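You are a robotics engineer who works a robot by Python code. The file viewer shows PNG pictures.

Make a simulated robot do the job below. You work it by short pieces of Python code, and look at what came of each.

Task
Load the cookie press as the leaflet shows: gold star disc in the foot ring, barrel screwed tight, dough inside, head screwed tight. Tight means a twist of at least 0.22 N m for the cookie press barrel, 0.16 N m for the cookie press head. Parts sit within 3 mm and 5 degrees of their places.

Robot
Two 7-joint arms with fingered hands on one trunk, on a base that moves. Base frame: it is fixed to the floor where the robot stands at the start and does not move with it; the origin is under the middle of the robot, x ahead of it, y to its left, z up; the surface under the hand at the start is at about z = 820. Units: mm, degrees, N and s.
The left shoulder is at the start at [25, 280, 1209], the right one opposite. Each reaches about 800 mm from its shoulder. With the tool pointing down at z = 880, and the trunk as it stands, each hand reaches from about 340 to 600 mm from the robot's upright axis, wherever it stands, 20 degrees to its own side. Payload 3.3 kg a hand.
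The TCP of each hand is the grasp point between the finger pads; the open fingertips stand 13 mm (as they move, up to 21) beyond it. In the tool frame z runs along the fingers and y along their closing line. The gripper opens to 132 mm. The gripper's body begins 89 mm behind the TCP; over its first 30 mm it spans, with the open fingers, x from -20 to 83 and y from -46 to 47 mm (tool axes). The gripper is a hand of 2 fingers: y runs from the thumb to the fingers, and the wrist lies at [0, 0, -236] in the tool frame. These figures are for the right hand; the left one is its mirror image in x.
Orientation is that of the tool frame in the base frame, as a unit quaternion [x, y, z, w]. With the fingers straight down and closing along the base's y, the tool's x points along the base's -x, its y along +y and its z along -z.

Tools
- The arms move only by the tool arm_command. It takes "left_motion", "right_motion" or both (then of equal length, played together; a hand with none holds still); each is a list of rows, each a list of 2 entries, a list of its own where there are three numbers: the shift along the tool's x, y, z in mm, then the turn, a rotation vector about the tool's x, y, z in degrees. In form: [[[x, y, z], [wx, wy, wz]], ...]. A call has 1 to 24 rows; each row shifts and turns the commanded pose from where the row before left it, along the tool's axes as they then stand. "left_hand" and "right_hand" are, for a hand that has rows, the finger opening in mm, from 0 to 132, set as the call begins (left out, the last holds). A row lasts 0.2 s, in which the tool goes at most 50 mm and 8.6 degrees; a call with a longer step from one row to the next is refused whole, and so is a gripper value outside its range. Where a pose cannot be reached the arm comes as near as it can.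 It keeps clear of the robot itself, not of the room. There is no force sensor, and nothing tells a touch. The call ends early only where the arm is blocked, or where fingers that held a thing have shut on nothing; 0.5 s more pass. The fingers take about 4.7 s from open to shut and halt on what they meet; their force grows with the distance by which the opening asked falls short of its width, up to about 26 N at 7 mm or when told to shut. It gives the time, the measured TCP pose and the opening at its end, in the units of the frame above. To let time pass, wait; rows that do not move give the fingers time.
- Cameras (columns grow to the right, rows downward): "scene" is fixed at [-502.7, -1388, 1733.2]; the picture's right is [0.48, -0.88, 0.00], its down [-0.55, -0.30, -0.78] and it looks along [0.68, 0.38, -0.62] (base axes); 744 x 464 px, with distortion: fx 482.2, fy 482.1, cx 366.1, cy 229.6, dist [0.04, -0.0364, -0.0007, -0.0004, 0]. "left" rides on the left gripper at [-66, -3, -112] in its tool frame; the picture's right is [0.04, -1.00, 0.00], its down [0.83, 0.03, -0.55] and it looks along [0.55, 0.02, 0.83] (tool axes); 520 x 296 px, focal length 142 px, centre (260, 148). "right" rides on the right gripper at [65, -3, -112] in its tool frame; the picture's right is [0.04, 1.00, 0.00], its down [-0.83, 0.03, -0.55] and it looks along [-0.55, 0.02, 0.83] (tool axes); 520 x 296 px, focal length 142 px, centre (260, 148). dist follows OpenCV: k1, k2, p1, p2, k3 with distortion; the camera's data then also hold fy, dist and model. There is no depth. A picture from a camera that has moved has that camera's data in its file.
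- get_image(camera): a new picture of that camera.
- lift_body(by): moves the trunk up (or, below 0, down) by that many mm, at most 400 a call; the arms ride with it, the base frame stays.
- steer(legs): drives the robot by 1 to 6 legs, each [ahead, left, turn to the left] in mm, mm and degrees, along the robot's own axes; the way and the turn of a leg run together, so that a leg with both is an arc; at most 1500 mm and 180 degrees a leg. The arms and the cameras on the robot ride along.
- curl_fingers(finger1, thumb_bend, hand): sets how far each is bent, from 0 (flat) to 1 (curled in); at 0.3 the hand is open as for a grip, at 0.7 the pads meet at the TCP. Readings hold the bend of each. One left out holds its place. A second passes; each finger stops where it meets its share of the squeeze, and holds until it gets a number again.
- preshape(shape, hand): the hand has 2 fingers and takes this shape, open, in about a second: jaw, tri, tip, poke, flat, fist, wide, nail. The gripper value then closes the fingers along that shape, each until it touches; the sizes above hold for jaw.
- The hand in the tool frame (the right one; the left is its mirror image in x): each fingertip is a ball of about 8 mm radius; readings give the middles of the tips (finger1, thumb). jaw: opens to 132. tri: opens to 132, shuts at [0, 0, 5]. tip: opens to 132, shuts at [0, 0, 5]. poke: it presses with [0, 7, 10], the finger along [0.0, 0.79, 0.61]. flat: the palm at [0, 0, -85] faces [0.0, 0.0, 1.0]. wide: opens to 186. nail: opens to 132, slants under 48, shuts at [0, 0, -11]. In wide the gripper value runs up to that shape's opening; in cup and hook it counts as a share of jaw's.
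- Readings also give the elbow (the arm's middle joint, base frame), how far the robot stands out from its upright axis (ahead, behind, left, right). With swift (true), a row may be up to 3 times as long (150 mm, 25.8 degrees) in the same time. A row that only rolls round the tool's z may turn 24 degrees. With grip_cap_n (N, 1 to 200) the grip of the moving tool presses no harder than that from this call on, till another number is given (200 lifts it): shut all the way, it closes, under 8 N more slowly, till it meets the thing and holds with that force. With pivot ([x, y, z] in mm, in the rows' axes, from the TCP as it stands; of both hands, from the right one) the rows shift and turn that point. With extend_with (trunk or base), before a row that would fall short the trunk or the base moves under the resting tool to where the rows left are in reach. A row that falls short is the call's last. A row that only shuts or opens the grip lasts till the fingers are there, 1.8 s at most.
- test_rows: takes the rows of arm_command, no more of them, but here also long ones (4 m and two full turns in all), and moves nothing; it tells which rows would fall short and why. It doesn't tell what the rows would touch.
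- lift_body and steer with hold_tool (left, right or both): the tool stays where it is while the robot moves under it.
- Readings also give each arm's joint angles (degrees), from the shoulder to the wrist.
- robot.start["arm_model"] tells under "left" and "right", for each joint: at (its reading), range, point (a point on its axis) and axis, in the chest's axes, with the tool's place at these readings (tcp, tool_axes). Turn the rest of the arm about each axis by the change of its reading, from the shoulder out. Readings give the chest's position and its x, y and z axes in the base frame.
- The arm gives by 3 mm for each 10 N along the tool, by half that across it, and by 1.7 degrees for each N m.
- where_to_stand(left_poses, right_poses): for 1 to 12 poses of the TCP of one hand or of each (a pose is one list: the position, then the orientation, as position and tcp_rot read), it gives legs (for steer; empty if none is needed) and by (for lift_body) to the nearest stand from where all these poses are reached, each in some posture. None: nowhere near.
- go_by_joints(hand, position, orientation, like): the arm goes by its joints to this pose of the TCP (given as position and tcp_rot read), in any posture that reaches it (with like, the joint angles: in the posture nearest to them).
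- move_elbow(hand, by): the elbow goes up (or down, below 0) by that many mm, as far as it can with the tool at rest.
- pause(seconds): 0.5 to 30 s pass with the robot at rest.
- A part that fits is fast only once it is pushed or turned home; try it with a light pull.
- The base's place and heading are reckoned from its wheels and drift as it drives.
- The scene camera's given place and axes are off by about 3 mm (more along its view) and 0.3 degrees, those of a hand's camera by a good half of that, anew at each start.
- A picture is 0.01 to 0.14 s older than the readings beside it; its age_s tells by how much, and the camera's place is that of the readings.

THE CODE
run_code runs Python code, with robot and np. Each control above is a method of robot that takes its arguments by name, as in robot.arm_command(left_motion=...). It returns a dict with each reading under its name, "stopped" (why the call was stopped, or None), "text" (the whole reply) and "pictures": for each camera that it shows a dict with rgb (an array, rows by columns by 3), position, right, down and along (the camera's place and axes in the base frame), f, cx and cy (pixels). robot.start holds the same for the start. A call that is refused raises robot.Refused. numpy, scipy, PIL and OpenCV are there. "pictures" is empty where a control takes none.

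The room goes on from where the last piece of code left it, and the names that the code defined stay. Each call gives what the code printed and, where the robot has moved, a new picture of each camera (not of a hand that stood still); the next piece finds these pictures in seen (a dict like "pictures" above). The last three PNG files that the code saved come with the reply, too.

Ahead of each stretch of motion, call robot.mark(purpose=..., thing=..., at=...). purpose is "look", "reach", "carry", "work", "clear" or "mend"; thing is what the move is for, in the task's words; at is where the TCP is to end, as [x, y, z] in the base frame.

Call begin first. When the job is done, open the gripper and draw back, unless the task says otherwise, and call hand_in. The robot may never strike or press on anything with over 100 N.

Request:
begin()

```text
The code runs in /workdir/runs/start0.
time_s: 0.0
left_position: [283.6, -6.3, 1100.0]
left_tcp_rot: [0.0, 1.0, 0.001, -0.001]
left_opening: 131.7
left_shape: jaw
left_bend: [0.3, 0.3]
left_fingertips: [[-0.5, 74.2, 4.8], [0.1, -75.3, 4.7]]
left_joint angles: [134.2, -8.9, -92.6, 91.2, -78.1, 41.9, -76.3]
left_elbow: [237.2, 208.7, 1401.4]
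right_position: [330.9, -382.6, 1062.9]
right_tcp_rot: [0.0, 1.0, 0.0, 0.0]
right_opening: 131.9
right_shape: jaw
right_bend: [0.3, 0.3]
right_fingertips: [[0.0, 73.5, 5.3], [0.0, -74.0, 5.7]]
right_joint angles: [-18.6, 141.1, 22.9, 117.1, -58.9, 37.8, 57.9]
right_elbow: [126.1, -454.8, 1421.7]
trunk travel left (down, up): [-490.0, 271.0]
robot x, y, heading: [-3.4, 0.3, 0.1]
stands out: [380.0, 280.0, 337.0, 532.0]
chest position: [9.3, -3.2, 1208.9]
chest axes: [[0.9997, 0.0, -0.025], [0.0, 1.0, 0.0019], [0.025, -0.0019, 0.9997]]
at 0 s; pictures: scene, right, left
```

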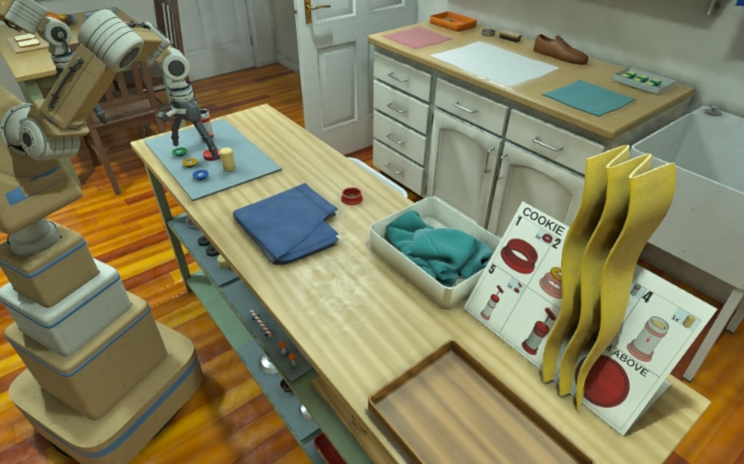

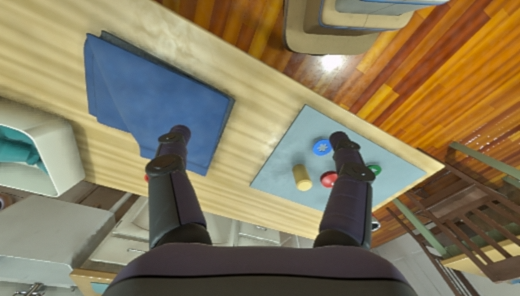

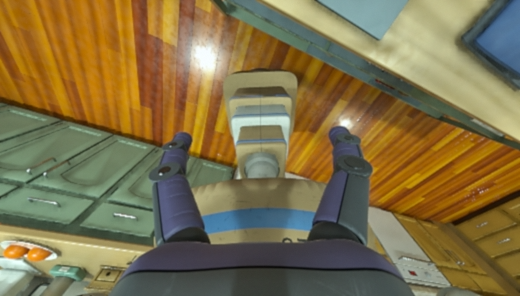

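```python
from PIL import Image
import cv2
print(robot.start.keys())
for k,v in robot.start['pictures'].items():
    print(k,{a:b for a,b in v.items() if a!='rgb'})
print(robot.start['arm_model'])
def crop(p,box,s,name):
    im=Image.fromarray(p['rgb'] if isinstance(p,dict) else p).crop(box)
    im=im.resize((int(im.width*s),int(im.height*s)),Image.LANCZOS); im.save(name)
P=robot.start['pictures']
crop(P['scene'],(130,90,380,230),5,'a.png')
crop(P['scene'],(455,180,725,445),4.5,'b.png')
crop(P['right'],(230,90,450,240),5,'c.png')
```

```text
dict_keys(['stopped', 'text', 'time_s', 'left_position', 'left_tcp_rot', 'left_opening', 'left_shape', 'left_bend', 'left_fingertips', 'left_joint angles', 'left_elbow', 'right_position', 'right_tcp_rot', 'right_opening', 'right_shape', 'right_bend', 'right_fingertips', 'right_joint angles', 'right_elbow', 'trunk travel left (down, up)', 'robot x, y, heading', 'stands out', 'chest position', 'chest axes', 'pictures', 'arm_model'])
scene {'position': array([ -502.7, -1388. ,  1733.2]), 'right': array([ 0.4818, -0.8763,  0.    ]), 'down': array([-0.5473, -0.301 , -0.7809]), 'along': array([ 0.6843,  0.3763, -0.6246]), 'f': 482.2, 'cx': 366.1, 'cy': 229.6, 'fy': 482.1, 'dist': array([ 0.04  , -0.0364, -0.0007, -0.0004,  0.    ]), 'model': 'radial', 'age_s': 0.091}
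right {'position': array([ 266.4, -382.2, 1172.8]), 'right': array([-4.180e-02,  9.991e-01,  1.000e-04]), 'down': array([0.8328, 0.0348, 0.5524]), 'along': array([ 0.5518,  0.0233, -0.8336]), 'f': 141.5, 'cx': 260.0, 'cy': 148.0, 'age_s': 0.019}
left {'position': array([ 350.3,   -9.1, 1210. ]), 'right': array([-4.060e-02, -9.992e-01, -5.000e-04]), 'down': array([-0.8315,  0.0335,  0.5546]), 'along': array([-0.5541,  0.023 , -0.8321]), 'f': 141.5, 'cx': 260.0, 'cy': 148.0, 'age_s': 0.037}
{'left': {'at': [134.17, -8.93, -92.64, 91.2, -78.07, 41.91, -76.3], 'range': [[-66.0, 170.0], [-23.0, 147.0], [-147.0, 147.0], [2.0, 144.0], [-84.0, 84.0], [-115.0, 115.0], [-172.0, 172.0]], 'point': [[16.4, 216.4, 0.5], [16.4, 282.5, 0.4], [78.1, 269.0, 60.7], [219.9, 209.7, 197.6], [221.3, 9.9, 186.6], [268.6, -1.4, 135.2], [270.1, -1.5, 80.2]], 'axis': [[0.0, -1.0, 0.0019], [-0.6989, 0.0014, 0.7152], [-0.7065, 0.154, -0.6907], [0.7033, 0.0441, -0.7095], [-0.7047, 0.1746, -0.6877], [0.2368, 0.9715, 0.0039], [-0.0269, 0.0025, 0.9996]], 'slides': [False, False, False, False, False, False, False], 'tcp': [275.0, -2.0, -101.1], 'tool_axes': [[-0.9996, 0.0, -0.0269], [0.0001, 1.0, -0.0025], [0.0269, -0.0025, -0.9996]]}, 'right': {'at': [-18.55, 141.13, 22.95, 117.14, -58.92, 37.78, 57.88], 'range': [[-66.0, 170.0], [-23.0, 147.0], [-147.0, 147.0], [2.0, 144.0], [-84.0, 84.0], [-115.0, 115.0], [-172.0, 172.0]], 'point': [[16.3, -211.9, 1.3], [16.3, -278.0, 1.4], [37.8, -332.7, 66.1], [114.8, -451.7, 215.2], [278.6, -353.6, 155.9], [316.8, -376.8, 101.1], [318.3, -377.0, 46.1]], 'axis': [[0.0, -1.0, 0.0019], [-0.949, 0.0006, 0.3154], [0.2455, -0.6262, 0.74], [-0.1878, 0.7182, 0.67], [0.6523, -0.4188, 0.6318], [0.532, 0.8466, 0.012], [0.0272, -0.0029, -0.9996]], 'slides': [False, False, False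, False, False, False, False], 'tcp': [323.3, -377.5, -135.2], 'tool_axes': [[-0.9996, 0.0005, -0.0272], [0.0006, 1.0, -0.0029], [0.0272, -0.0029, -0.9996]]}}
at 0 s; pictures: a.png, b.png, c.png
```

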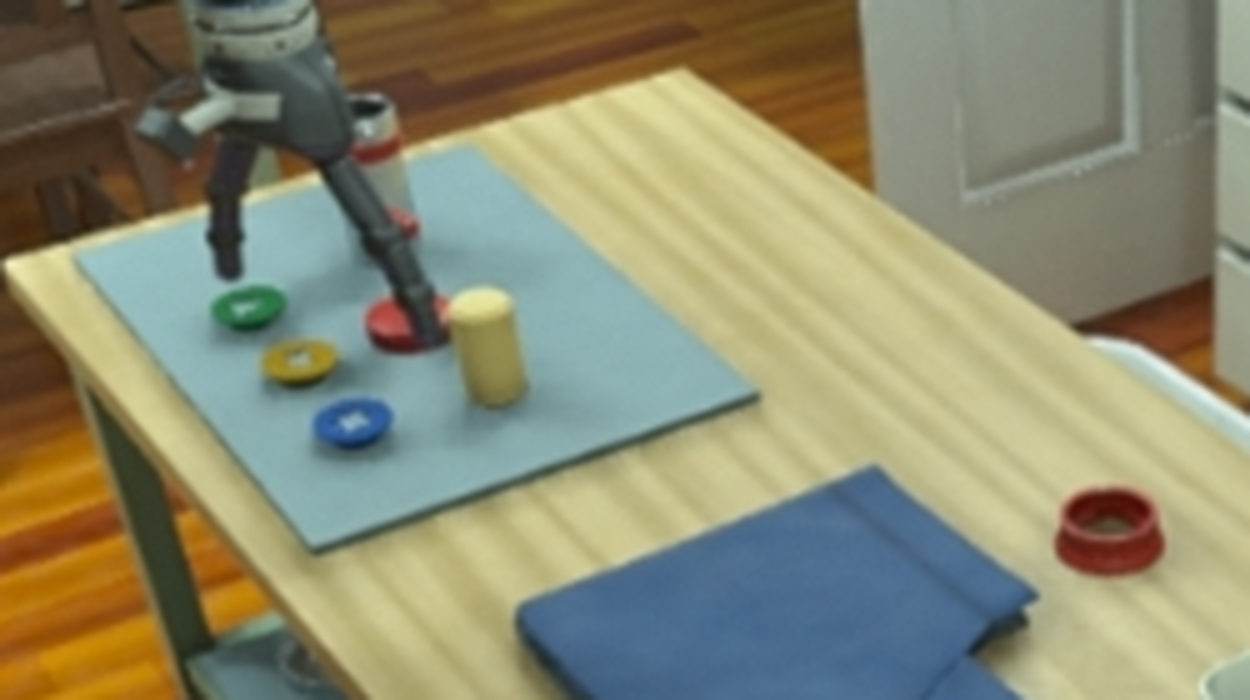

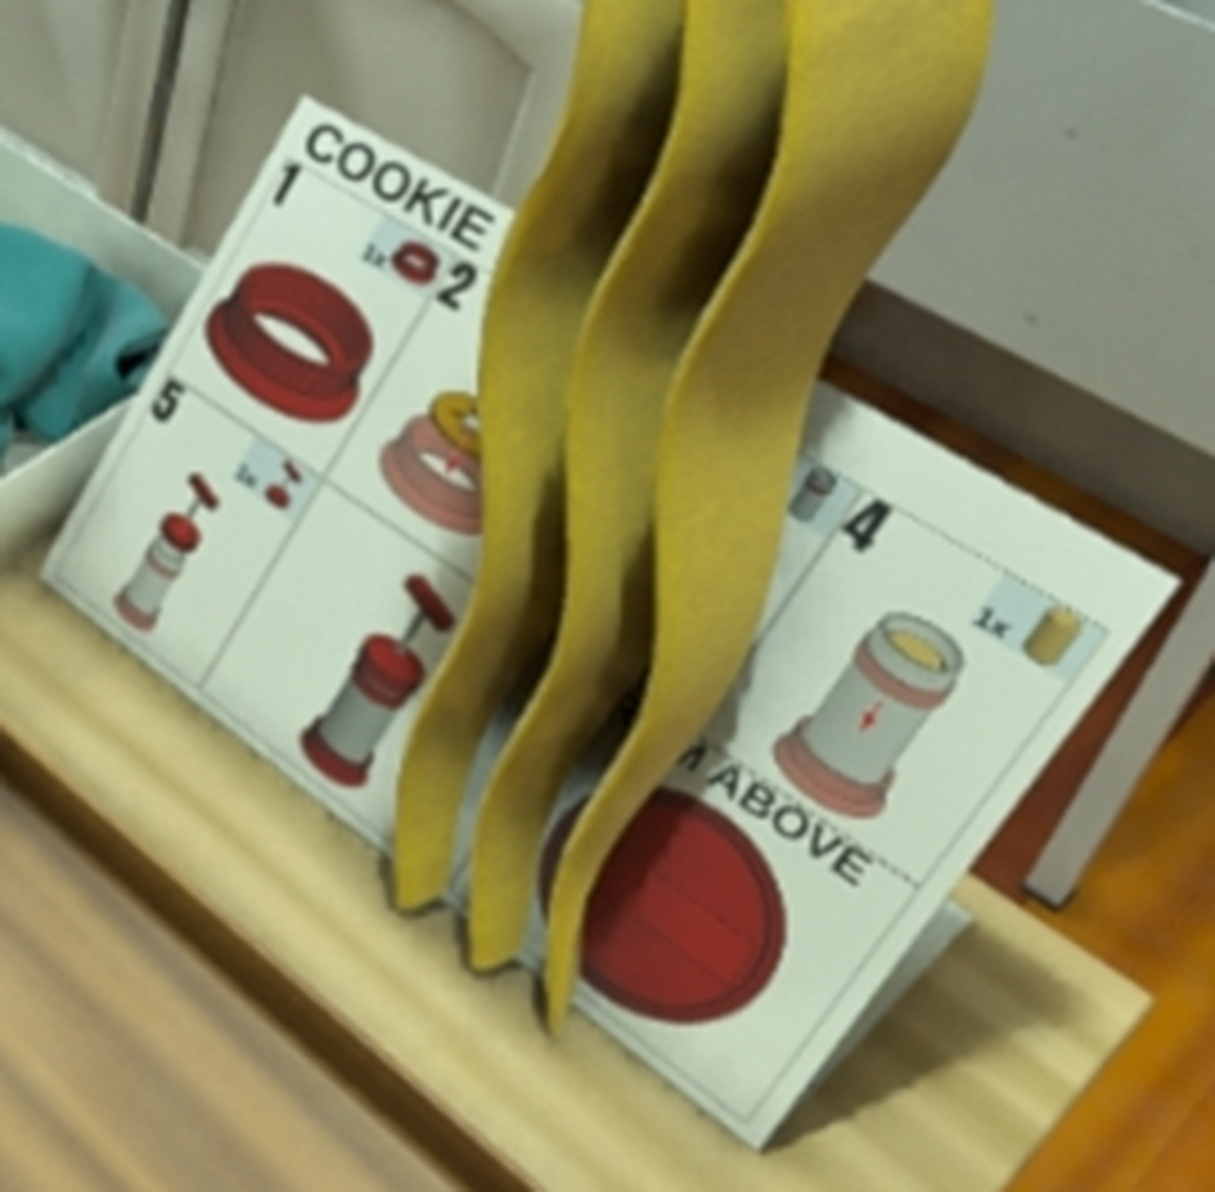

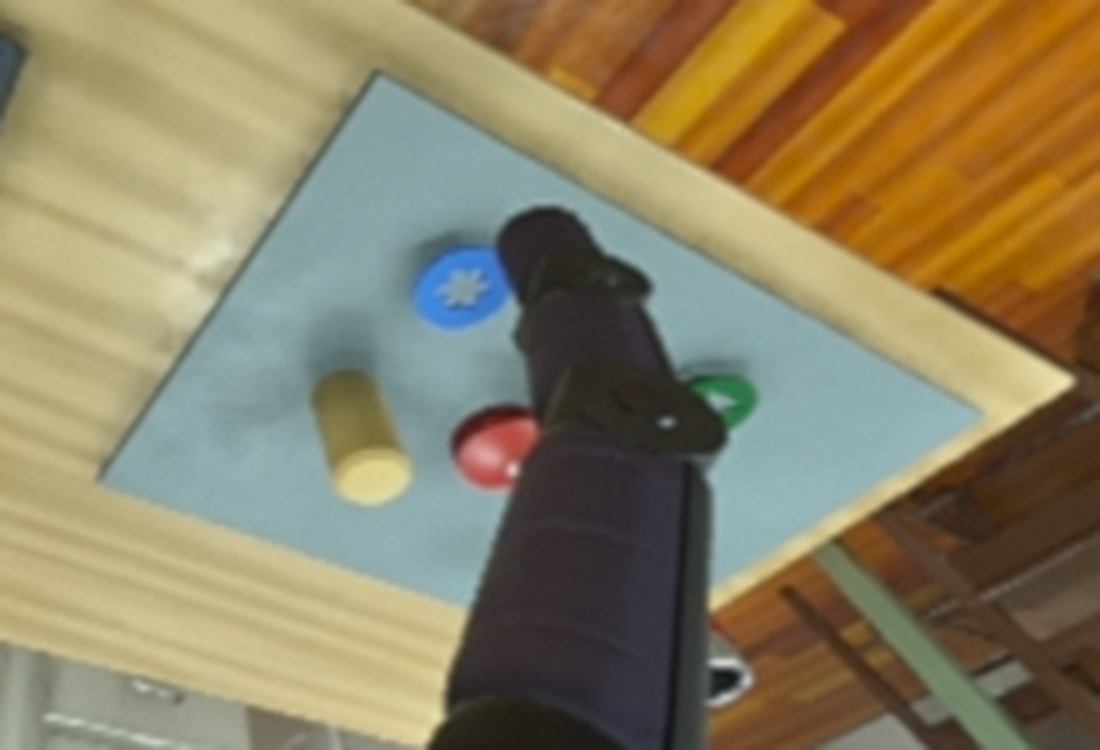

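```python
from scipy.spatial.transform import Rotation as Rot
def ray(p,u,v):
    if 'dist' in p:
        K=np.array([[p['f'],0,p['cx']],[0,p.get('fy',p['f']),p['cy']],[0,0,1]])
        x,y=cv2.undistortPoints(np.array([[[u,v]]],float),K,np.array(p['dist']))[0,0]
    else:
        x,y=(u-p['cx'])/p['f'],(v-p['cy'])/p['f']
    d=x*np.array(p['right'])+y*np.array(p['down'])+np.array(p['along'])
    return np.array(p['position']),d/np.linalg.norm(d)
def onz(p,u,v,z):
    o,d=ray(p,u,v); return o+d*(z-o[2])/d[2]
def proj(p,X):
    X=np.atleast_2d(np.array(X,float))-np.array(p['position'])
    x=X@np.array(p['right']);y=X@np.array(p['down']);z=X@np.array(p['along'])
    x=x/z;y=y/z
    if 'dist' in p:
        k1,k2,p1,p2,k3=p['dist'];r2=x*x+y*y;c=1+k1*r2+k2*r2*r2+k3*r2**3
        x,y=x*c+2*p1*x*y+p2*(r2+2*x*x),y*c+p1*(r2+2*y*y)+2*p2*x*y
    return np.c_[p['cx']+p['f']*x,p['cy']+p.get('fy',p['f'])*y]
def tri(obs):
    A=np.zeros((3,3));b=np.zeros(3);R=[]
    for p,u,v in obs:
        o,d=ray(p,u,v);M=np.eye(3)-np.outer(d,d);A+=M;b+=M@o;R.append((o,M))
    X=np.linalg.solve(A,b)
    return X.round(1),[round(float(np.linalg.norm(M@(X-o))),1) for o,M in R]
S=P['scene'];Rr=P['right']
sa=lambda x,y:(130+x/5-.5,90+y/5-.5)
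rc=lambda x,y:(230+x/5-.5,90+y/5-.5)
print('mat corner',tri([(S,*sa(315,548)),(Rr,*rc(378,72))]))
print('mat corner',tri([(S,*sa(760,395)),(Rr,*rc(102,478))]))
print('mat corner',tri([(S,*sa(76,257)),(Rr,*rc(985,413))]))
print('table corner',tri([(S,*sa(5,263)),(Rr,*rc(1075,380))]))
print('blue',tri([(S,*sa(353,420)),(Rr,*rc(463,288))]))
print('green',tri([(S,*sa(248,305)),(Rr,*rc(718,402))]))
print('dough top',tri([(S,*sa(481,303)),(Rr,*rc(372,476))]))
for n,(x,y),z in [('gold',(300,358),832),('ring',(1110,545),820),('matfar',(472,145),823),('tabfar',(682,68),820),('red',(410,322),835),('barrel',(388,245),823),('dough',(497,388),823)]:
    print(n,onz(S,*sa(x,y),z).round(1))
for u,v in [(131,142),(267,104),(710,401),(365,445),(233,211),(306,183),(338,243),(275,263),(370,232),(445,305)]:
    print((u,v),onz(S,u,v,820).round())
crop(P['scene'],(160,100,250,190),12,'a.png')
crop(P['scene'],(330,178,374,214),20,'b.png')
crop(P['right'],(0,0,520,296),2.5,'c.png')
```

```text
mat corner (array([ 362.7, -266.2,  822.2]), [1.1, 1.1])
mat corner (array([ 660.2, -402. ,  820.6]), [1.0, 1.0])
mat corner (array([587.1, 215.8, 803.7]), [1.8, 1.8])
table corner (array([558.5, 264.1, 799.2]), [1.7, 1.7])
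blue (array([ 475.4, -197.1,  838.4]), [2.0, 2.0])
green (array([561.3,  -6.2, 832.5]), [0.5, 0.5])
dough top (array([ 562.8, -247.4,  900.6]), [0.9, 0.9])
gold [524.3 -95.2 832. ]
ring [ 618.5 -716.5  820. ]
matfar [862.4  46.2 823. ]
tabfar [1076.7   -7.1  820. ]
red [ 598.2 -132.1  835. ]
barrel [695.5 -16.5 823. ]
dough [ 571.9 -235.1  823. ]
(131, 142) [535. 223. 820.]
(267, 104) [1071.  -17.  820.]
(710, 401) [  341. -1742.   820.]
(365, 445) [  -89. -1158.   820.]
(233, 211) [ 377. -422.  820.]
(306, 183) [ 623. -533.  820.]
(338, 243) [ 403. -796.  820.]
(275, 263) [ 245. -687.  820.]
(370, 232) [ 493. -854.  820.]
(445, 305) [  326. -1160.   820.]
at 0 s; pictures: a.png, b.png, c.png
```

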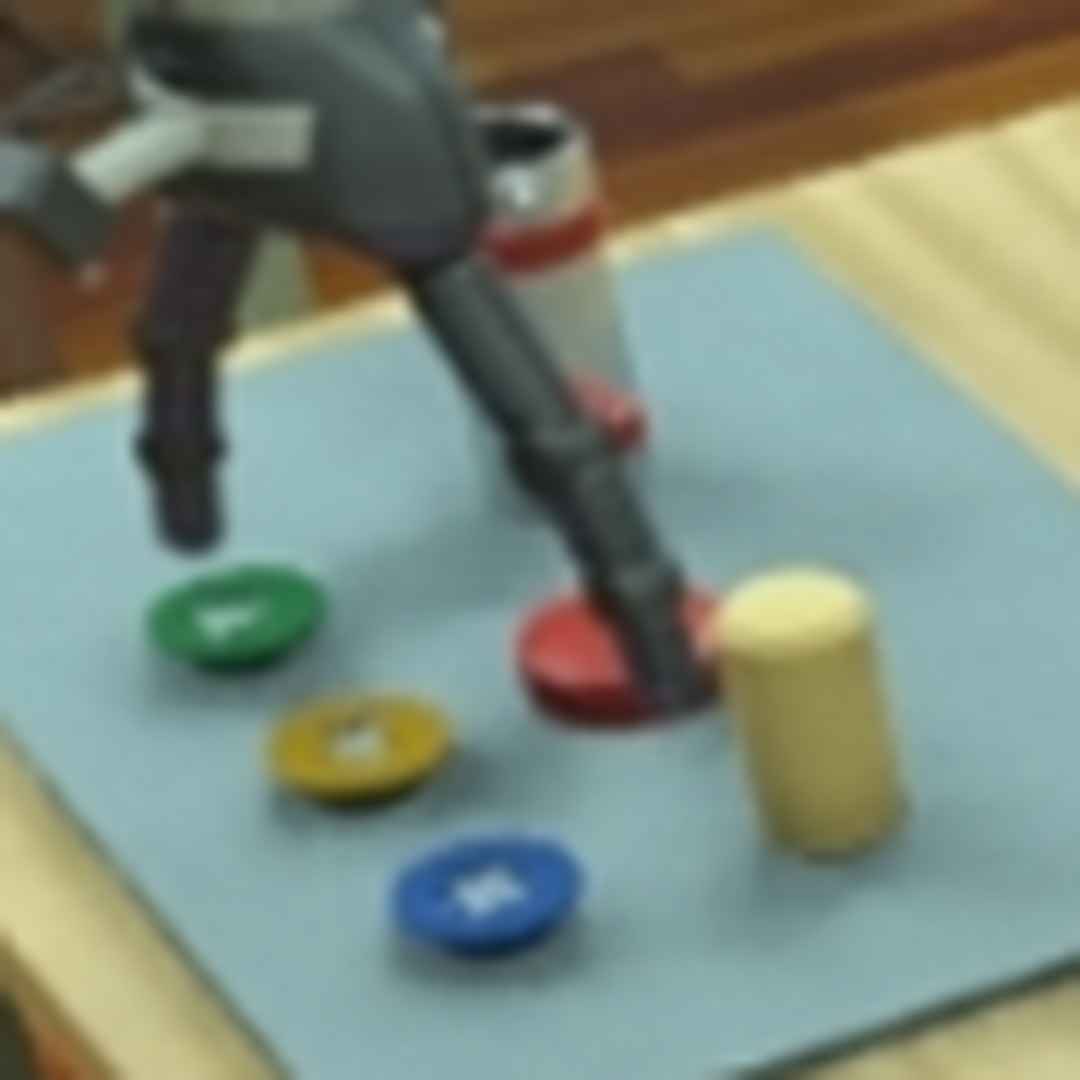

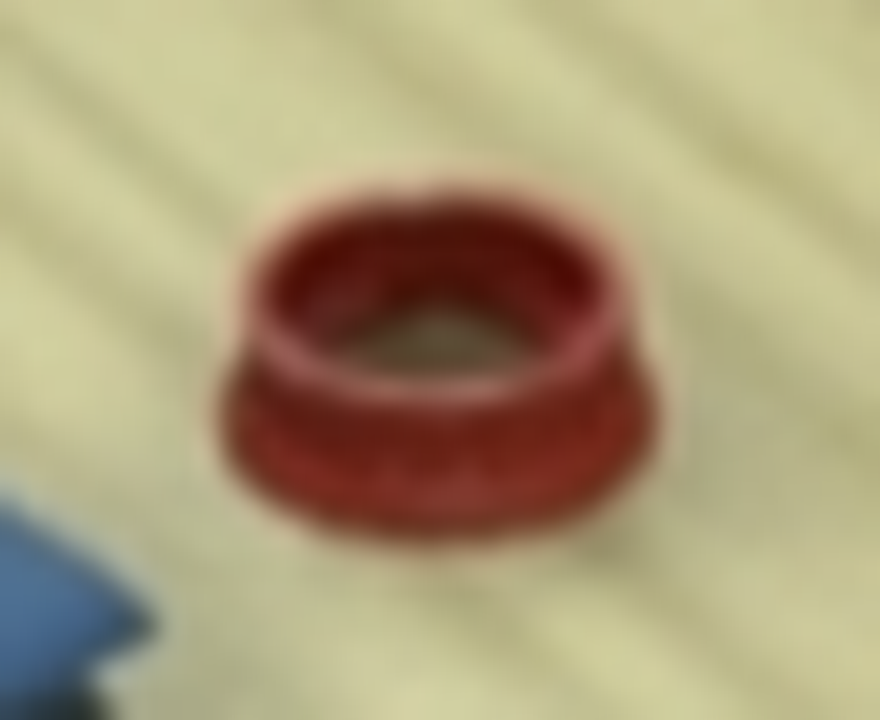

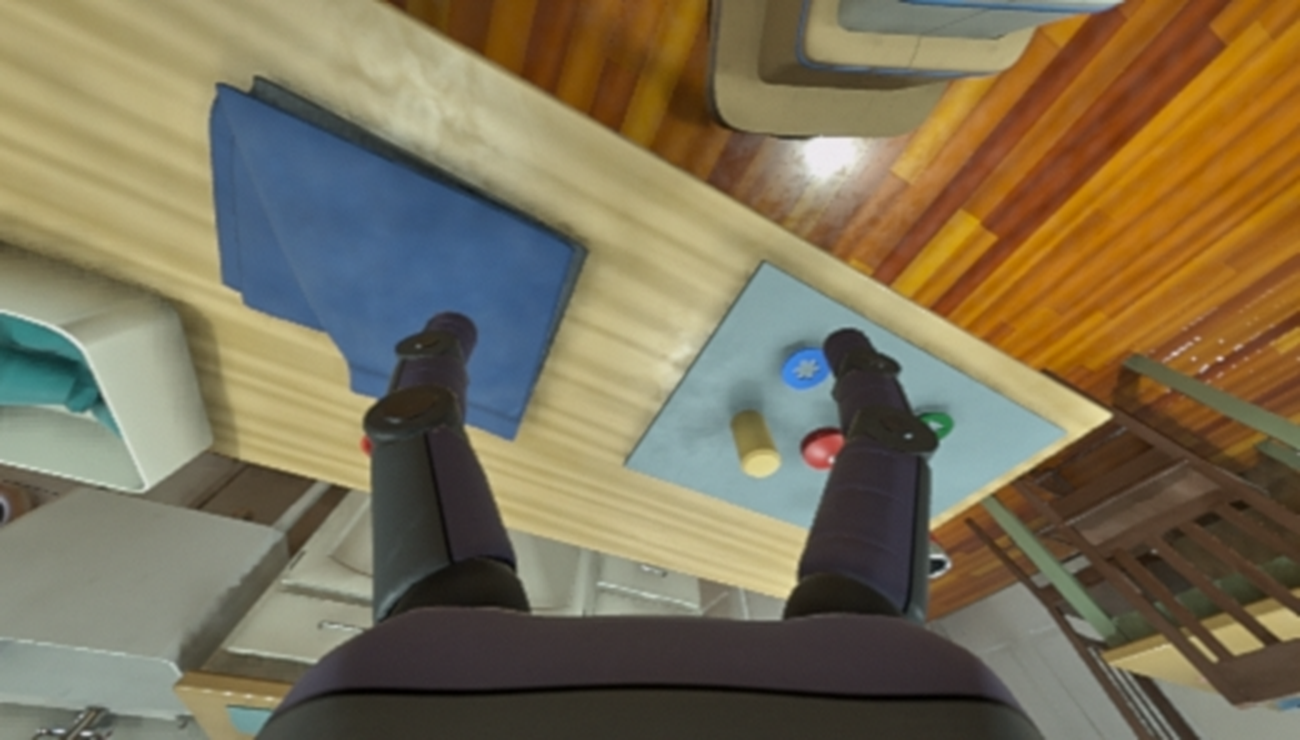

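```python
L=P['left']
crop(L,(170,0,370,190),5,'a.png')
crop(S,(0,0,260,200),4.5,'b.png')
crop(S,(220,170,380,280),7,'c.png')
TH=np.radians(-24.3)
U=np.array([np.cos(TH),np.sin(TH),0]);W=np.array([-np.sin(TH),np.cos(TH),0]);Z=np.array([0,0,1.])
def T(u,w,z): return u*U+w*W+z*Z
def toT(X): X=np.array(X);return np.array([X@U,X@W,X[2]]).round(1)
for z in (0,100,200):
    print(z,onz(L,260,70,z).round(),onz(L,224,80,z).round(),onz(L,297,78,z).round(),onz(Rr,325,55,z).round())
def frame(zdir,xhint):
    z=np.array(zdir,float);z/=np.linalg.norm(z);x=np.array(xhint,float);x=x-z*(x@z);x/=np.linalg.norm(x)
    return Rot.from_matrix(np.c_[x,np.cross(z,x),z])
def side(az,el):
    a=np.radians(az);e=np.radians(el)
    return frame(np.cos(e)*(np.cos(a)*U+np.sin(a)*W)-np.sin(e)*Z,Z)
for el in (20,25,30,45):
  for az in (-20,0,20):
    r=robot.where_to_stand(right_poses=[list(T(858,-398,838))+list(side(az,el).as_quat())])
    print(el,az,r['text'])
```

```text
0 [248.  -4.   0.] [191. 279.   0.] [ 183. -288.    0.] [252.  68.   0.]
100 [257.  -5. 100.] [205. 255. 100.] [ 196. -265.  100.] [253.  30. 100.]
200 [265.  -5. 200.] [218. 231. 200.] [ 210. -242.  200.] [254.  -9. 200.]
20 -20 legs: [[75.0, -75.0, 0.0]]
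by: -100.0
20 0 legs: [[75.0, -75.0, 0.0]]
by: -100.0
20 20 legs: [[75.0, -75.0, 0.0]]
by: -200.0
25 -20 legs: [[75.0, -75.0, 0.0]]
by: -100.0
25 0 legs: [[75.0, -75.0, 0.0]]
by: -100.0
25 20 legs: [[75.0, -150.0, 0.0]]
by: -100.0
30 -20 legs: [[75.0, -75.0, 0.0]]
by: -100.0
30 0 legs: [[75.0, -75.0, 0.0]]
by: -100.0
30 20 legs: [[75.0, -150.0, 0.0]]
by: -100.0
45 -20 legs: [[75.0, -75.0, 0.0]]
by: -200.0
45 0 legs: [[75.0, -150.0, 0.0]]
by: -100.0
45 20 legs: [[75.0, -150.0, 0.0]]
by: -100.0
at 0 s; pictures: scene, a.png, b.png, c.png
```

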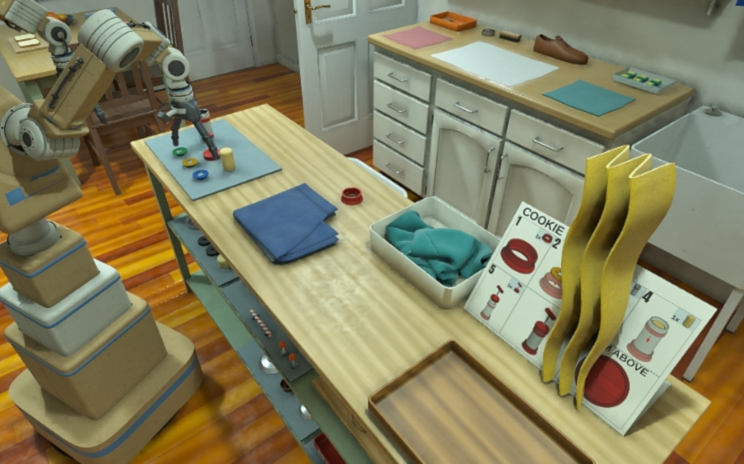

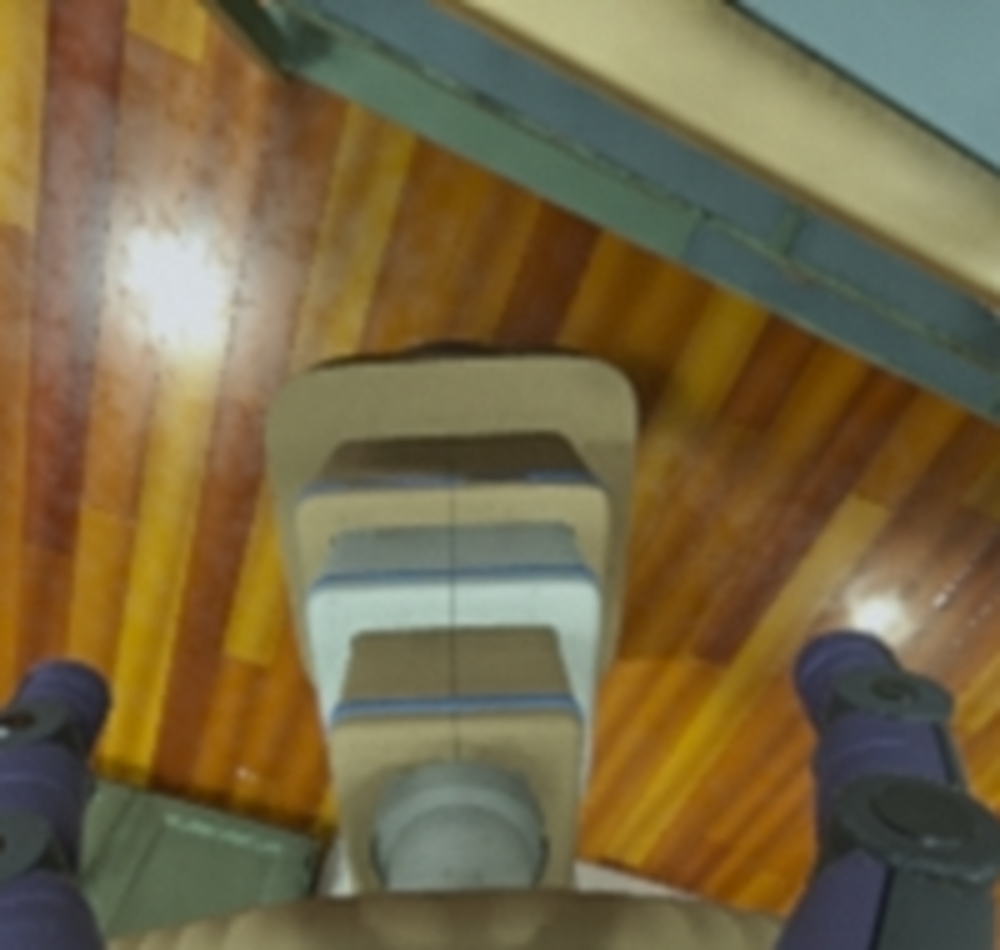

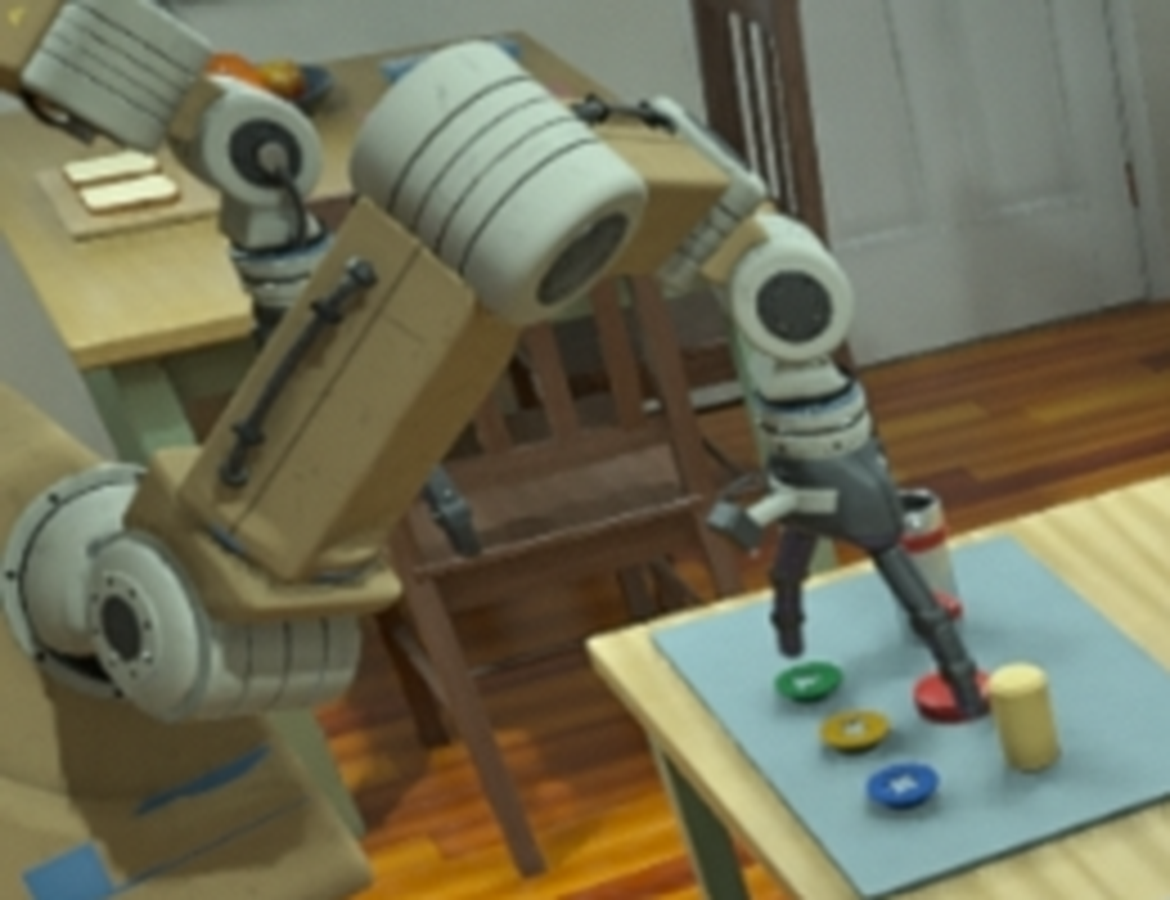

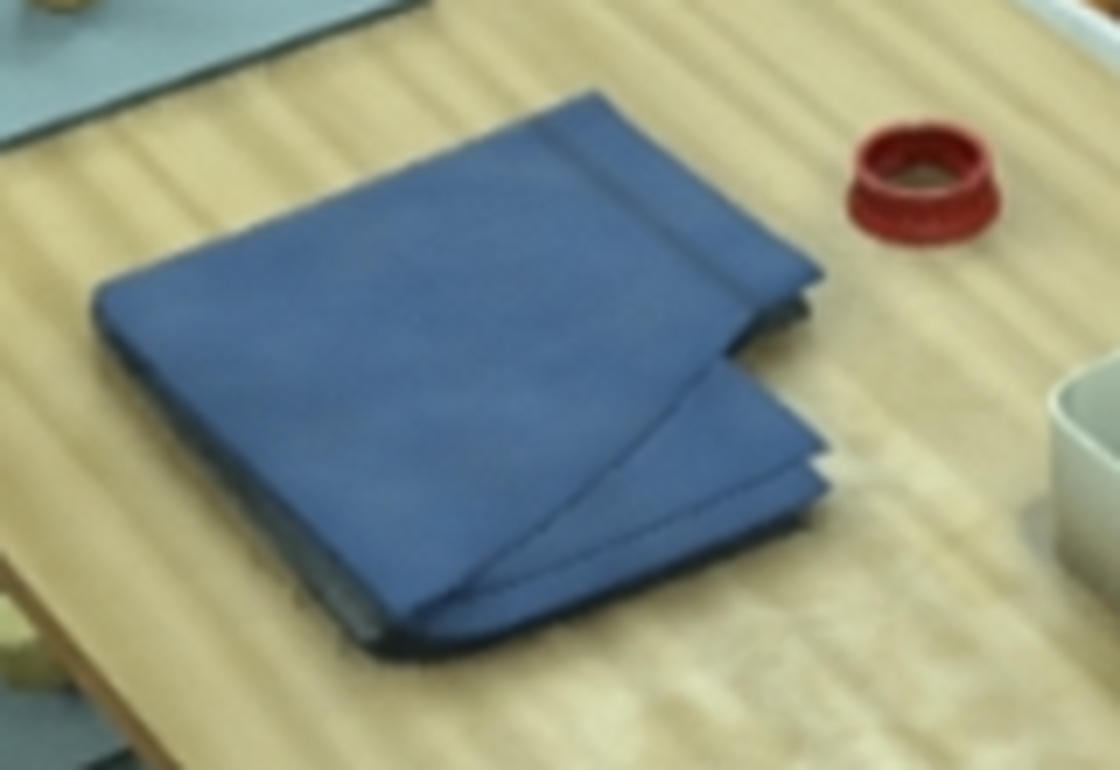

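```python
sc=lambda x,y:(220+x/7-.5,170+y/7-.5)
r2=lambda x,y:(x/2.5-.5,y/2.5-.5)
for n,a,b in [('far left',(596,90),(514,439)),('near left',(95,292),(578,250)),('near right',(405,612),(218,85)),('far r1',(825,272),(352,392)),('far r2',(830,447),(243,303))]:
    X,e=tri([(S,*sc(*a)),(Rr,*r2(*b))]);print(n,toT(X),e)
la=lambda x,y:(170+x/5-.5,y/5-.5)
print('leg',toT(onz(L,*la(283,75),0)))
for z in (100,200,300):print('shelf',z,toT(onz(L,*la(690,265),z)),toT(onz(L,*la(320,90),z)),toT(onz(S,250,382,z)))
print('leg scene',toT(onz(S,188,293,0)))
def circ(c,r,n=72,ax=None):
    t=np.linspace(0,2*np.pi,n,endpoint=False)
    a,b=np.array([1.,0,0]),np.array([0,1.,0])
    if ax is not None:
        ax=np.array(ax,float)/np.linalg.norm(ax);a=a-ax*(a@ax);a/=np.linalg.norm(a);b=np.cross(ax,a)
    return np.array(c,float)+r*(np.outer(np.cos(t),a)+np.outer(np.sin(t),b))
def over(p,box,s,name,curves=(),gamma=1):
    im=Image.fromarray(p['rgb']).crop(box);im=np.array(im.resize((int(im.width*s),int(im.height*s)),Image.BICUBIC))
    if gamma!=1: im=(255*(im/255.)**gamma).astype(np.uint8)
    cols=[(0,255,0),(0,255,255),(255,0,255),(255,255,0),(255,255,255),(0,0,255)]
    for i,c in enumerate(curves):
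        q=(proj(p,c)+.5-np.array(box[:2]))*s
        for a in q: cv2.circle(im,(int(round(a[0])),int(round(a[1]))),2,cols[i%6],-1)
    Image.fromarray(im).save(name)
rb=lambda x,y:(330+x/20-.5,178+y/20-.5)
a=onz(S,*rb(218,420),823);b=onz(S,*rb(660,420),823);print('flange',np.linalg.norm(a-b),(a+b)/2, onz(S,*rb(440,545),820))
for z in (845,848,851):
    a=onz(S,*rb(243,293),z);b=onz(S,*rb(632,293),z);print('top',np.linalg.norm(a-b),(a+b)/2)
c=np.array([618,-716.5,0])
over(S,(330,178,374,214),20,'a.png',[circ(c+[0,0,820],36),circ(c+[0,0,848],31),circ(c+[0,0,848],27)])
AM=robot.start['arm_model']
def fk(h,q,full=False):
    m=AM[h];R=np.eye(3);t=np.zeros(3);pts=[]
    for i in range(7):
        ax=np.array(m['axis'][i]);ax/=np.linalg.norm(ax);p=np.array(m['point'][i])
        pts.append(R@p+t)
        Ri=Rot.from_rotvec(ax*np.radians(q[i]-m['at'][i])).as_matrix()
        t=R@(p-Ri@p)+t;R=R@Ri
    pos=R@np.array(m['tcp'])+t;Rt=R@np.array(m['tool_axes']).T
    return (pos,Rt,np.array(pts)) if full else (pos,Rt)
```

```text
far left [ 770.4 -250.8  840.4] [0.2, 0.2]
near left [ 507.5 -259.8  841.4] [0.1, 0.1]
near right [ 512.8 -533.   844.6] [0.3, 0.3]
far r1 [ 776.7 -439.   841.4] [1.8, 1.8]
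far r2 [ 708.  -542.2  838.9] [0.2, 0.2]
leg [433.6 411.9   0. ]
shelf 100 [ 444.4 -147.5  100. ] [428.  345.7 100. ] [ 412.  -324.9  100. ]
shelf 200 [ 433.4 -122.   200. ] [418.5 326.8 200. ] [ 393.7 -395.2  200. ]
shelf 300 [422.5 -96.5 300. ] [409.1 307.9 300. ] [ 375.4 -465.4  300. ]
leg scene [413.4 387.4   0. ]
flange 72.61198616284112 [ 614.69052699 -718.60578354  823.        ] [ 587.96289597 -734.25195708  820.        ]
top 63.490979796719046 [ 618.77680116 -716.43494379  845.        ]
top 63.27653154250808 [ 614.98888132 -718.70323378  848.        ]
top 63.0620832882971 [ 611.20096148 -720.97152377  851.        ]
at 0 s; pictures: a.png
```

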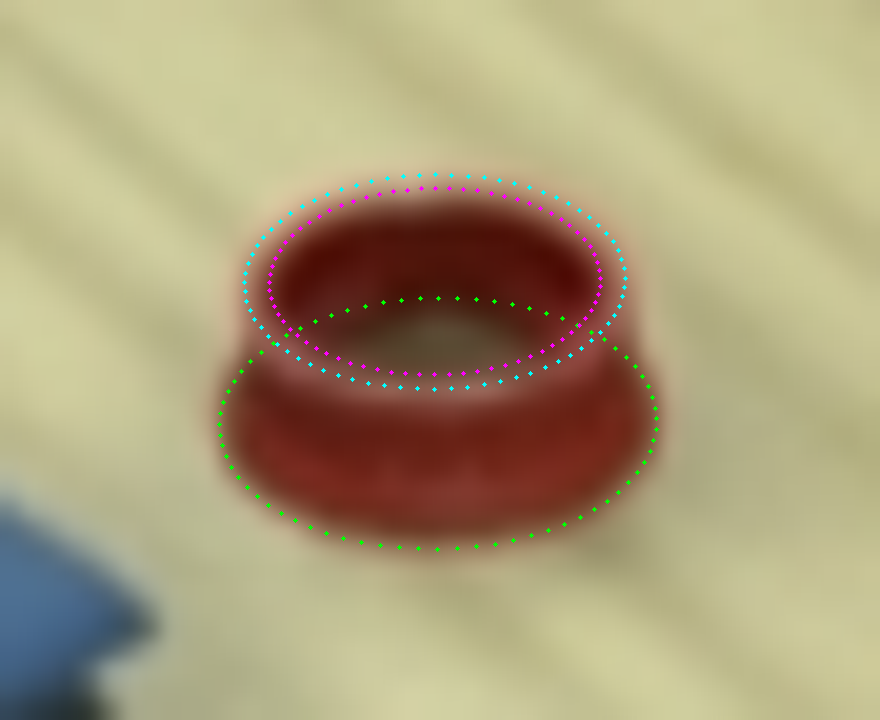

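```python
from scipy.optimize import least_squares
def ik(h,pos,R,chest,hd,q0,wreg=0.02):
    C=Rot.from_euler('z',hd,degrees=True).as_matrix()
    p=C.T@(np.array(pos)-chest);Rm=C.T@R.as_matrix()
    lo,hi=np.array(AM[h]['range']).T
    def f(q):
        a,b=fk(h,q);return np.r_[a-p,200*Rot.from_matrix(b@Rm.T).as_rotvec(),wreg*(q-q0)]
    s=least_squares(f,np.clip(q0,lo+3.1,hi-3.1),bounds=(lo+3,hi-3))
    return s.x,np.linalg.norm(s.fun[:6]),chest+fk(h,s.x,True)[2]@C.T
def down(yaw):
    # yaw: table-frame azimuth of the tool's -x axis (left camera side)
    a=np.radians(yaw);return frame(-Z,-(np.cos(a)*U+np.sin(a)*W))
qL=np.array(AM['left']['at']);qR=np.array(AM['right']['at'])
np.set_printoptions(suppress=True,precision=1,linewidth=160)
for (u0,w0,hd,zc) in [(115,-130,-24.3,1110),(115,-130,-24.3,1160),(90,-110,-35,1160)]:
    ch=T(u0+9,w0,zc);print('---',u0,w0,hd,zc)
    for n,p,R in [('ring',T(855,-398,838),side(0,24)),('site',T(510,-160,838),side(35,24))]:
        for q0 in (qR+[0,0,0,0,0,0,-180],np.array([30,30,0,80,0,0,0.])):
            q,e,pts=ik('right',p,R,ch,hd,q0);print('R',n,q,round(e,1),toT(pts[3]))
    for n,p in [('disc',T(516,129,835)),('barrel',T(640,272,920)),('barrel up',T(620,250,1000)),('head',T(599,126,930)),('site',T(510,-160,850)),('site hi',T(510,-160,1060))]:
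        q,e,pts=ik('left',p,down(0),ch,hd,qL);print('L',n,q,round(e,1),toT(pts[3]))
```

```text
--- 115 -130 -24.3 1110
R ring [ -63.   144.    29.3   90.8   -1.8  -20.4 -133.8] 134.1 [ 368.4 -567.7 1201. ]
R ring [ 50.5 -15.9  33.8  51.1   4.8 -29.4  51. ] 0.0 [ 375.1 -343.5  949.3]
R site [ -63.   144.    34.5  137.5    7.6  -37.4 -159.6] 95.5 [ 369.  -566.  1202.8]
R site [-10.7  -1.9 -24.7 129.7 -13.1 -55.3  90.9] 0.1 [ 112.4 -387.2  820.9]
L disc [ 114.    29.7 -121.8  102.   -67.1   16.5 -110.3] 0.0 [ 388.   276.2 1205.2]
L barrel [ 111.    15.3 -144.    31.8  -80.3   50.2 -168.2] 8.5 [ 414.7  213.4 1191.9]
L barrel up [ 126.6   17.6 -144.    49.3  -81.    50.5 -159.8] 14.4 [ 380.6  224.8 1261. ]
L head [ 123.9   12.4 -135.8   69.9  -66.5   43.5 -127.2] 0.0 [ 390.7  196.2 1255.4]
L site [ 105.1  -20.  -106.2   57.8  -77.8   23.2 -101.4] 6.7 [ 397.4   27.4 1172.9]
L site hi [ 147.9  -20.  -139.1   65.7  -18.2   73.7  -63.6] 16.5 [ 300.1   35.8 1326. ]
--- 115 -130 -24.3 1160
R ring [ -63.   144.    25.8   92.5   -0.2  -20.  -133. ] 164.7 [ 368.  -569.  1249.8]
R ring [ 51.  -12.3  37.   37.7   0.6 -18.6  51.2] 0.0 [ 379.  -362.9  998.4]
R site [ -63.   144.    29.7  135.3    9.4  -32.3 -161. ] 126.2 [ 368.5 -567.6 1251.1]
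R site [-15.6  -4.  -20.8 121.6 -14.7 -44.   85.5] 0.0 [  89.  -378.3  874.9]
L disc [ 107.8   28.6 -124.9  100.1  -61.9   11.  -110.6] 0.0 [ 399.2  271.8 1226.9]
L barrel [ 104.8   15.3 -144.    30.4  -74.7   49.6 -164.8] 2.5 [ 421.9  213.4 1211.8]
L barrel up [ 118.5   15.9 -144.    42.8  -81.    50.8 -162.4] 1.9 [ 401.2  216.5 1276.6]
L head [ 117.5   14.9 -132.8   72.2  -64.4   35.7 -124.8] 0.0 [ 403.2  207.5 1276.7]
L site [  95.1  -20.  -102.6   53.9  -79.6   12.1 -105.4] 7.1 [ 404.    26.9 1178.7]
L site hi [ 140.9  -20.  -130.2   67.9  -40.3   63.5  -77.7] 13.6 [ 322.    32.9 1356.2]
--- 90 -110 -35 1160
R ring [ -63.   144.    34.    93.2   -0.4  -14.4 -140.9] 248.6 [ 258.7 -584.  1252.6]
R ring [ 62.8 -11.6  26.9  11.6   0.2  -7.8  58.2] 56.3 [ 335.1 -391.2 1053. ]
R site [ -63.   144.    34.9  129.9    7.1  -21.5 -164.3] 154.2 [ 258.8 -583.8 1252.9]
R site [ -5.  -13.2 -12.6 109.  -34.8 -45.7  87.9] 0.0 [  80.7 -316.4  877.8]
L disc [ 109.    40.3 -125.   107.8  -64.6    7.2 -104.8] 0.0 [ 424.5  289.9 1222.4]
L barrel [ 116.4   34.6 -144.    57.4  -68.7   38.2 -149.6] 0.0 [ 424.9  270.2 1251.1]
L barrel up [ 128.1   32.4 -144.    62.6  -78.4   41.7 -150.2] 0.0 [ 404.5  264.3 1300. ]
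L head [ 119.3   28.9 -129.6   81.7  -69.7   28.6 -120.4] 0.0 [ 425.9  239.9 1275.2]
L site [ 104.4  -14.6 -122.2   64.   -62.8   27.9  -88. ] 0.0 [ 415.7   19.7 1215.6]
L site hi [ 135.4  -20.  -133.    57.9  -60.3   66.5  -90.5] 0.0 [ 342.3   10.7 1337.6]
at 0 s; pictures: none, as the robot has not moved
```

```python
from scipy.spatial.transform import Slerp
last=robot.start
def pose(h,r=None):
    r=r or last
    return np.array(r[h+'_position'],float),Rot.from_quat(r[h+'_tcp_rot'])
def torows(p0,R0,poses):
    rows=[]
    for p,R in poses:
        rows.append([[float(x) for x in R0.inv().apply(p-p0)],[float(x) for x in (R0.inv()*R).as_rotvec(degrees=True)]]);p0,R0=p,R
    return rows
p0,R0=pose('right')
sh=T(35,-150,0)-np.array([-3.4,.3,0])
tgt=T(855,-398,838)-sh
pre=T(770,-398,960)-sh
for sgn in (1,-1):
    R1=side(0,24);Rm=R1*Rot.from_euler('z',-sgn*180,degrees=True)
    sl=Slerp([0,1],Rot.concatenate([R0,Rm]))
    ps=[(p0+(pre-p0)*s,sl(s)*Rot.from_euler('z',sgn*180*s,degrees=True)) for s in np.linspace(0,1,21)[1:]]+[(tgt,R1)]
    print(sgn,robot.test_rows(right_motion=torows(p0,R0,ps))['text'])
ch=np.array([9.3,-3.2,1209])
for q0 in ([30,30,0,80,0,0,0],[30,60,30,80,0,0,0],[30,0,30,80,0,0,60],[30,90,30,80,0,0,0],[60,60,-30,80,0,0,100]):
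    q,e,pts=ik('right',pre,side(0,24),ch,0,np.array(q0,float));print(q,round(e,1),pts[3])
    dev=[]
    for s in np.linspace(0,1,11):
        dev.append(fk('right',qR+(q-qR)*s)[0]+ch-(p0+(pre-p0)*s))
    print('   dev',np.linalg.norm(dev,axis=1))
```

```text
1 right hand would fall short: row 14, 15, 16, 17, 18, 19, 20, 21 (row 14: joint 1, 7 at its end (1 is at the shoulder); short by 7.0 mm and 5.0 degrees; another posture of the arm reaches the last pose; with extend_with the robot looks for a place from which the rows are in reach)
right fingertips at the last pose, as now bent (base frame): [[615.0, -630.0, 837.0], [676.0, -495.0, 837.0]]
-1 right hand would fall short: row 21 (row 21: joint 1, 2 at its end (1 is at the shoulder); short by 118.0 mm and 0.0 degrees; another posture of the arm reaches the last pose; with extend_with the robot looks for a place from which the rows are in reach)
right fingertips at the last pose, as now bent (base frame): [[615.0, -630.0, 837.0], [676.0, -495.0, 837.0]]
[ 32.7 -11.6  46.7  99.    1.4 -53.6  55.5] 0.0 [ 199.  -243.4  977.9]
   dev [ 11.2  75.9 151.  224.8 287.9 330.4 343.2 319.1 253.8 146.4   0. ]
[ 35.2 -13.7  50.2  99.    1.7 -53.5  50.8] 0.0 [ 207.3 -233.6  986.1]
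   dev [ 11.2  79.5 158.9 237.2 304.1 349.1 362.6 336.8 267.4 153.9   0. ]
[ 27.1  -5.5  38.3  99.    0.5 -53.7  67.2] 0.0 [ 178.8 -271.1  961.4]
   dev [ 11.2  67.6 132.9 196.7 251.  287.5 298.7 278.2 222.  128.7   0. ]
[ 30.5  -9.4  43.5  99.    1.1 -53.6  59.9] 0.0 [ 191.4 -253.3  971. ]
   dev [ 11.2  72.7 143.9 213.8 273.5 313.7 325.9 303.2 241.5 139.5   0. ]
[ 13.4  41.   -5.3  98.9  -3.6 -52.7 137.6] 0.0 [ 105.  -470.7 1002.1]
   dev [ 11.2  36.4  65.6  92.8 115.  129.3 133.  123.5  99.   58.    0. ]
at 0 s; pictures: scene
```

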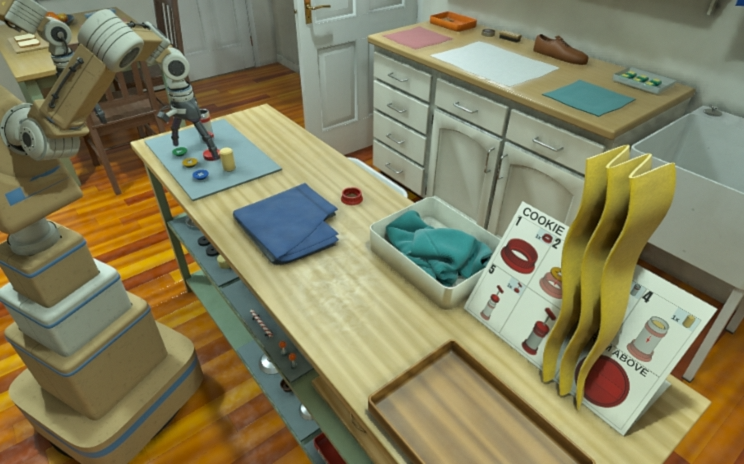

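```python
qpre=np.array([15,36,0,98.9,-3,-52.7,130])
q,e,pts=ik('right',pre,side(0,24),ch,0,qpre,0.05);print(q,e)
print(np.array([toT(fk('right',qR+(q-qR)*s)[0]+ch+sh) for s in np.linspace(0,1,8)]))
def show(r):
    global last;last=r
    print('t',r['time_s'],'stopped',r['stopped'])
    for h in ('left','right'):
        p,R=pose(h,r);M=R.as_matrix()
        print(h,p,'T',toT(p),'z',np.array2string(M[:,2],precision=4),'yaw %.2f'%np.degrees(np.arctan2(-M[:,0]@W,-M[:,0]@U)),'open',r[h+'_opening'],'q',r[h+'_joint angles'])
    print('base',r['robot x, y, heading'],'chest',r['chest position'])
    return r
robot.mark(purpose='reach',thing='foot ring',at=[618,-717,838])
show(robot.steer(legs=[[float(sh[0]),float(sh[1]),0]]))
V1={c:robot.get_image(camera=c)['pictures'][c] for c in ('scene','right','left')}
show(robot.go_by_joints(hand='right',position=list(T(770,-398,960)),orientation=list(side(0,24).as_quat()),like=[float(x) for x in q]))
crop(V1['scene'],(160,100,250,190),12,'a.png')
```

```text
[ 13.   35.7  -0.1  99.   -3.4 -52.9 130.2] 0.0016856617381600131
[[ 498.  -359.  1073.8]
 [ 567.1 -341.4 1081.9]
 [ 634.1 -339.9 1102.1]
 [ 693.3 -358.8 1120.1]
 [ 739.5 -391.6 1119.5]
 [ 769.2 -421.9 1090.2]
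 [ 780.1 -429.5 1032.7]
 [ 770.  -398.   960. ]]
t 1.6 stopped None
left [ 258.4 -155.4 1099.3] T [ 299.5  -35.3 1099.3] z [-0.004 -0.    -1.   ] yaw 24.41 open 131.7 q [134.1, -8.5, -92.7, 91.5, -78.1, 41.9, -76.4]
right [ 305.7 -531.6 1063.9] T [ 497.4 -358.7 1063.9] z [-0.004 -0.002 -1.   ] yaw 24.41 open 131.9 q [-18.7, 141.5, 23.2, 117.0, -58.9, 38.0, 58.1]
base [-26.8, -151.8, -0.0] chest [-18.3, -153.5, 1208.3]
t 4.9 stopped None
left [ 257.  -156.6 1099.6] T [ 298.7  -37.  1099.6] z [-0.002  0.002 -1.   ] yaw 24.41 open 131.7 q [134.1, -8.8, -92.7, 91.4, -78.1, 41.9, -76.4]
right [ 539.5 -681.3  958.3] T [ 772.1 -398.9  958.3] z [ 0.8289 -0.3785 -0.4119] yaw 179.62 open 132.0 q [14.5, 36.8, -1.1, 99.6, -3.2, -53.8, 131.5]
base [-26.7, -151.3, -0.0] chest [-19.5, -154.5, 1207.6]
at 5 s; pictures: scene, right, left, a.png
```

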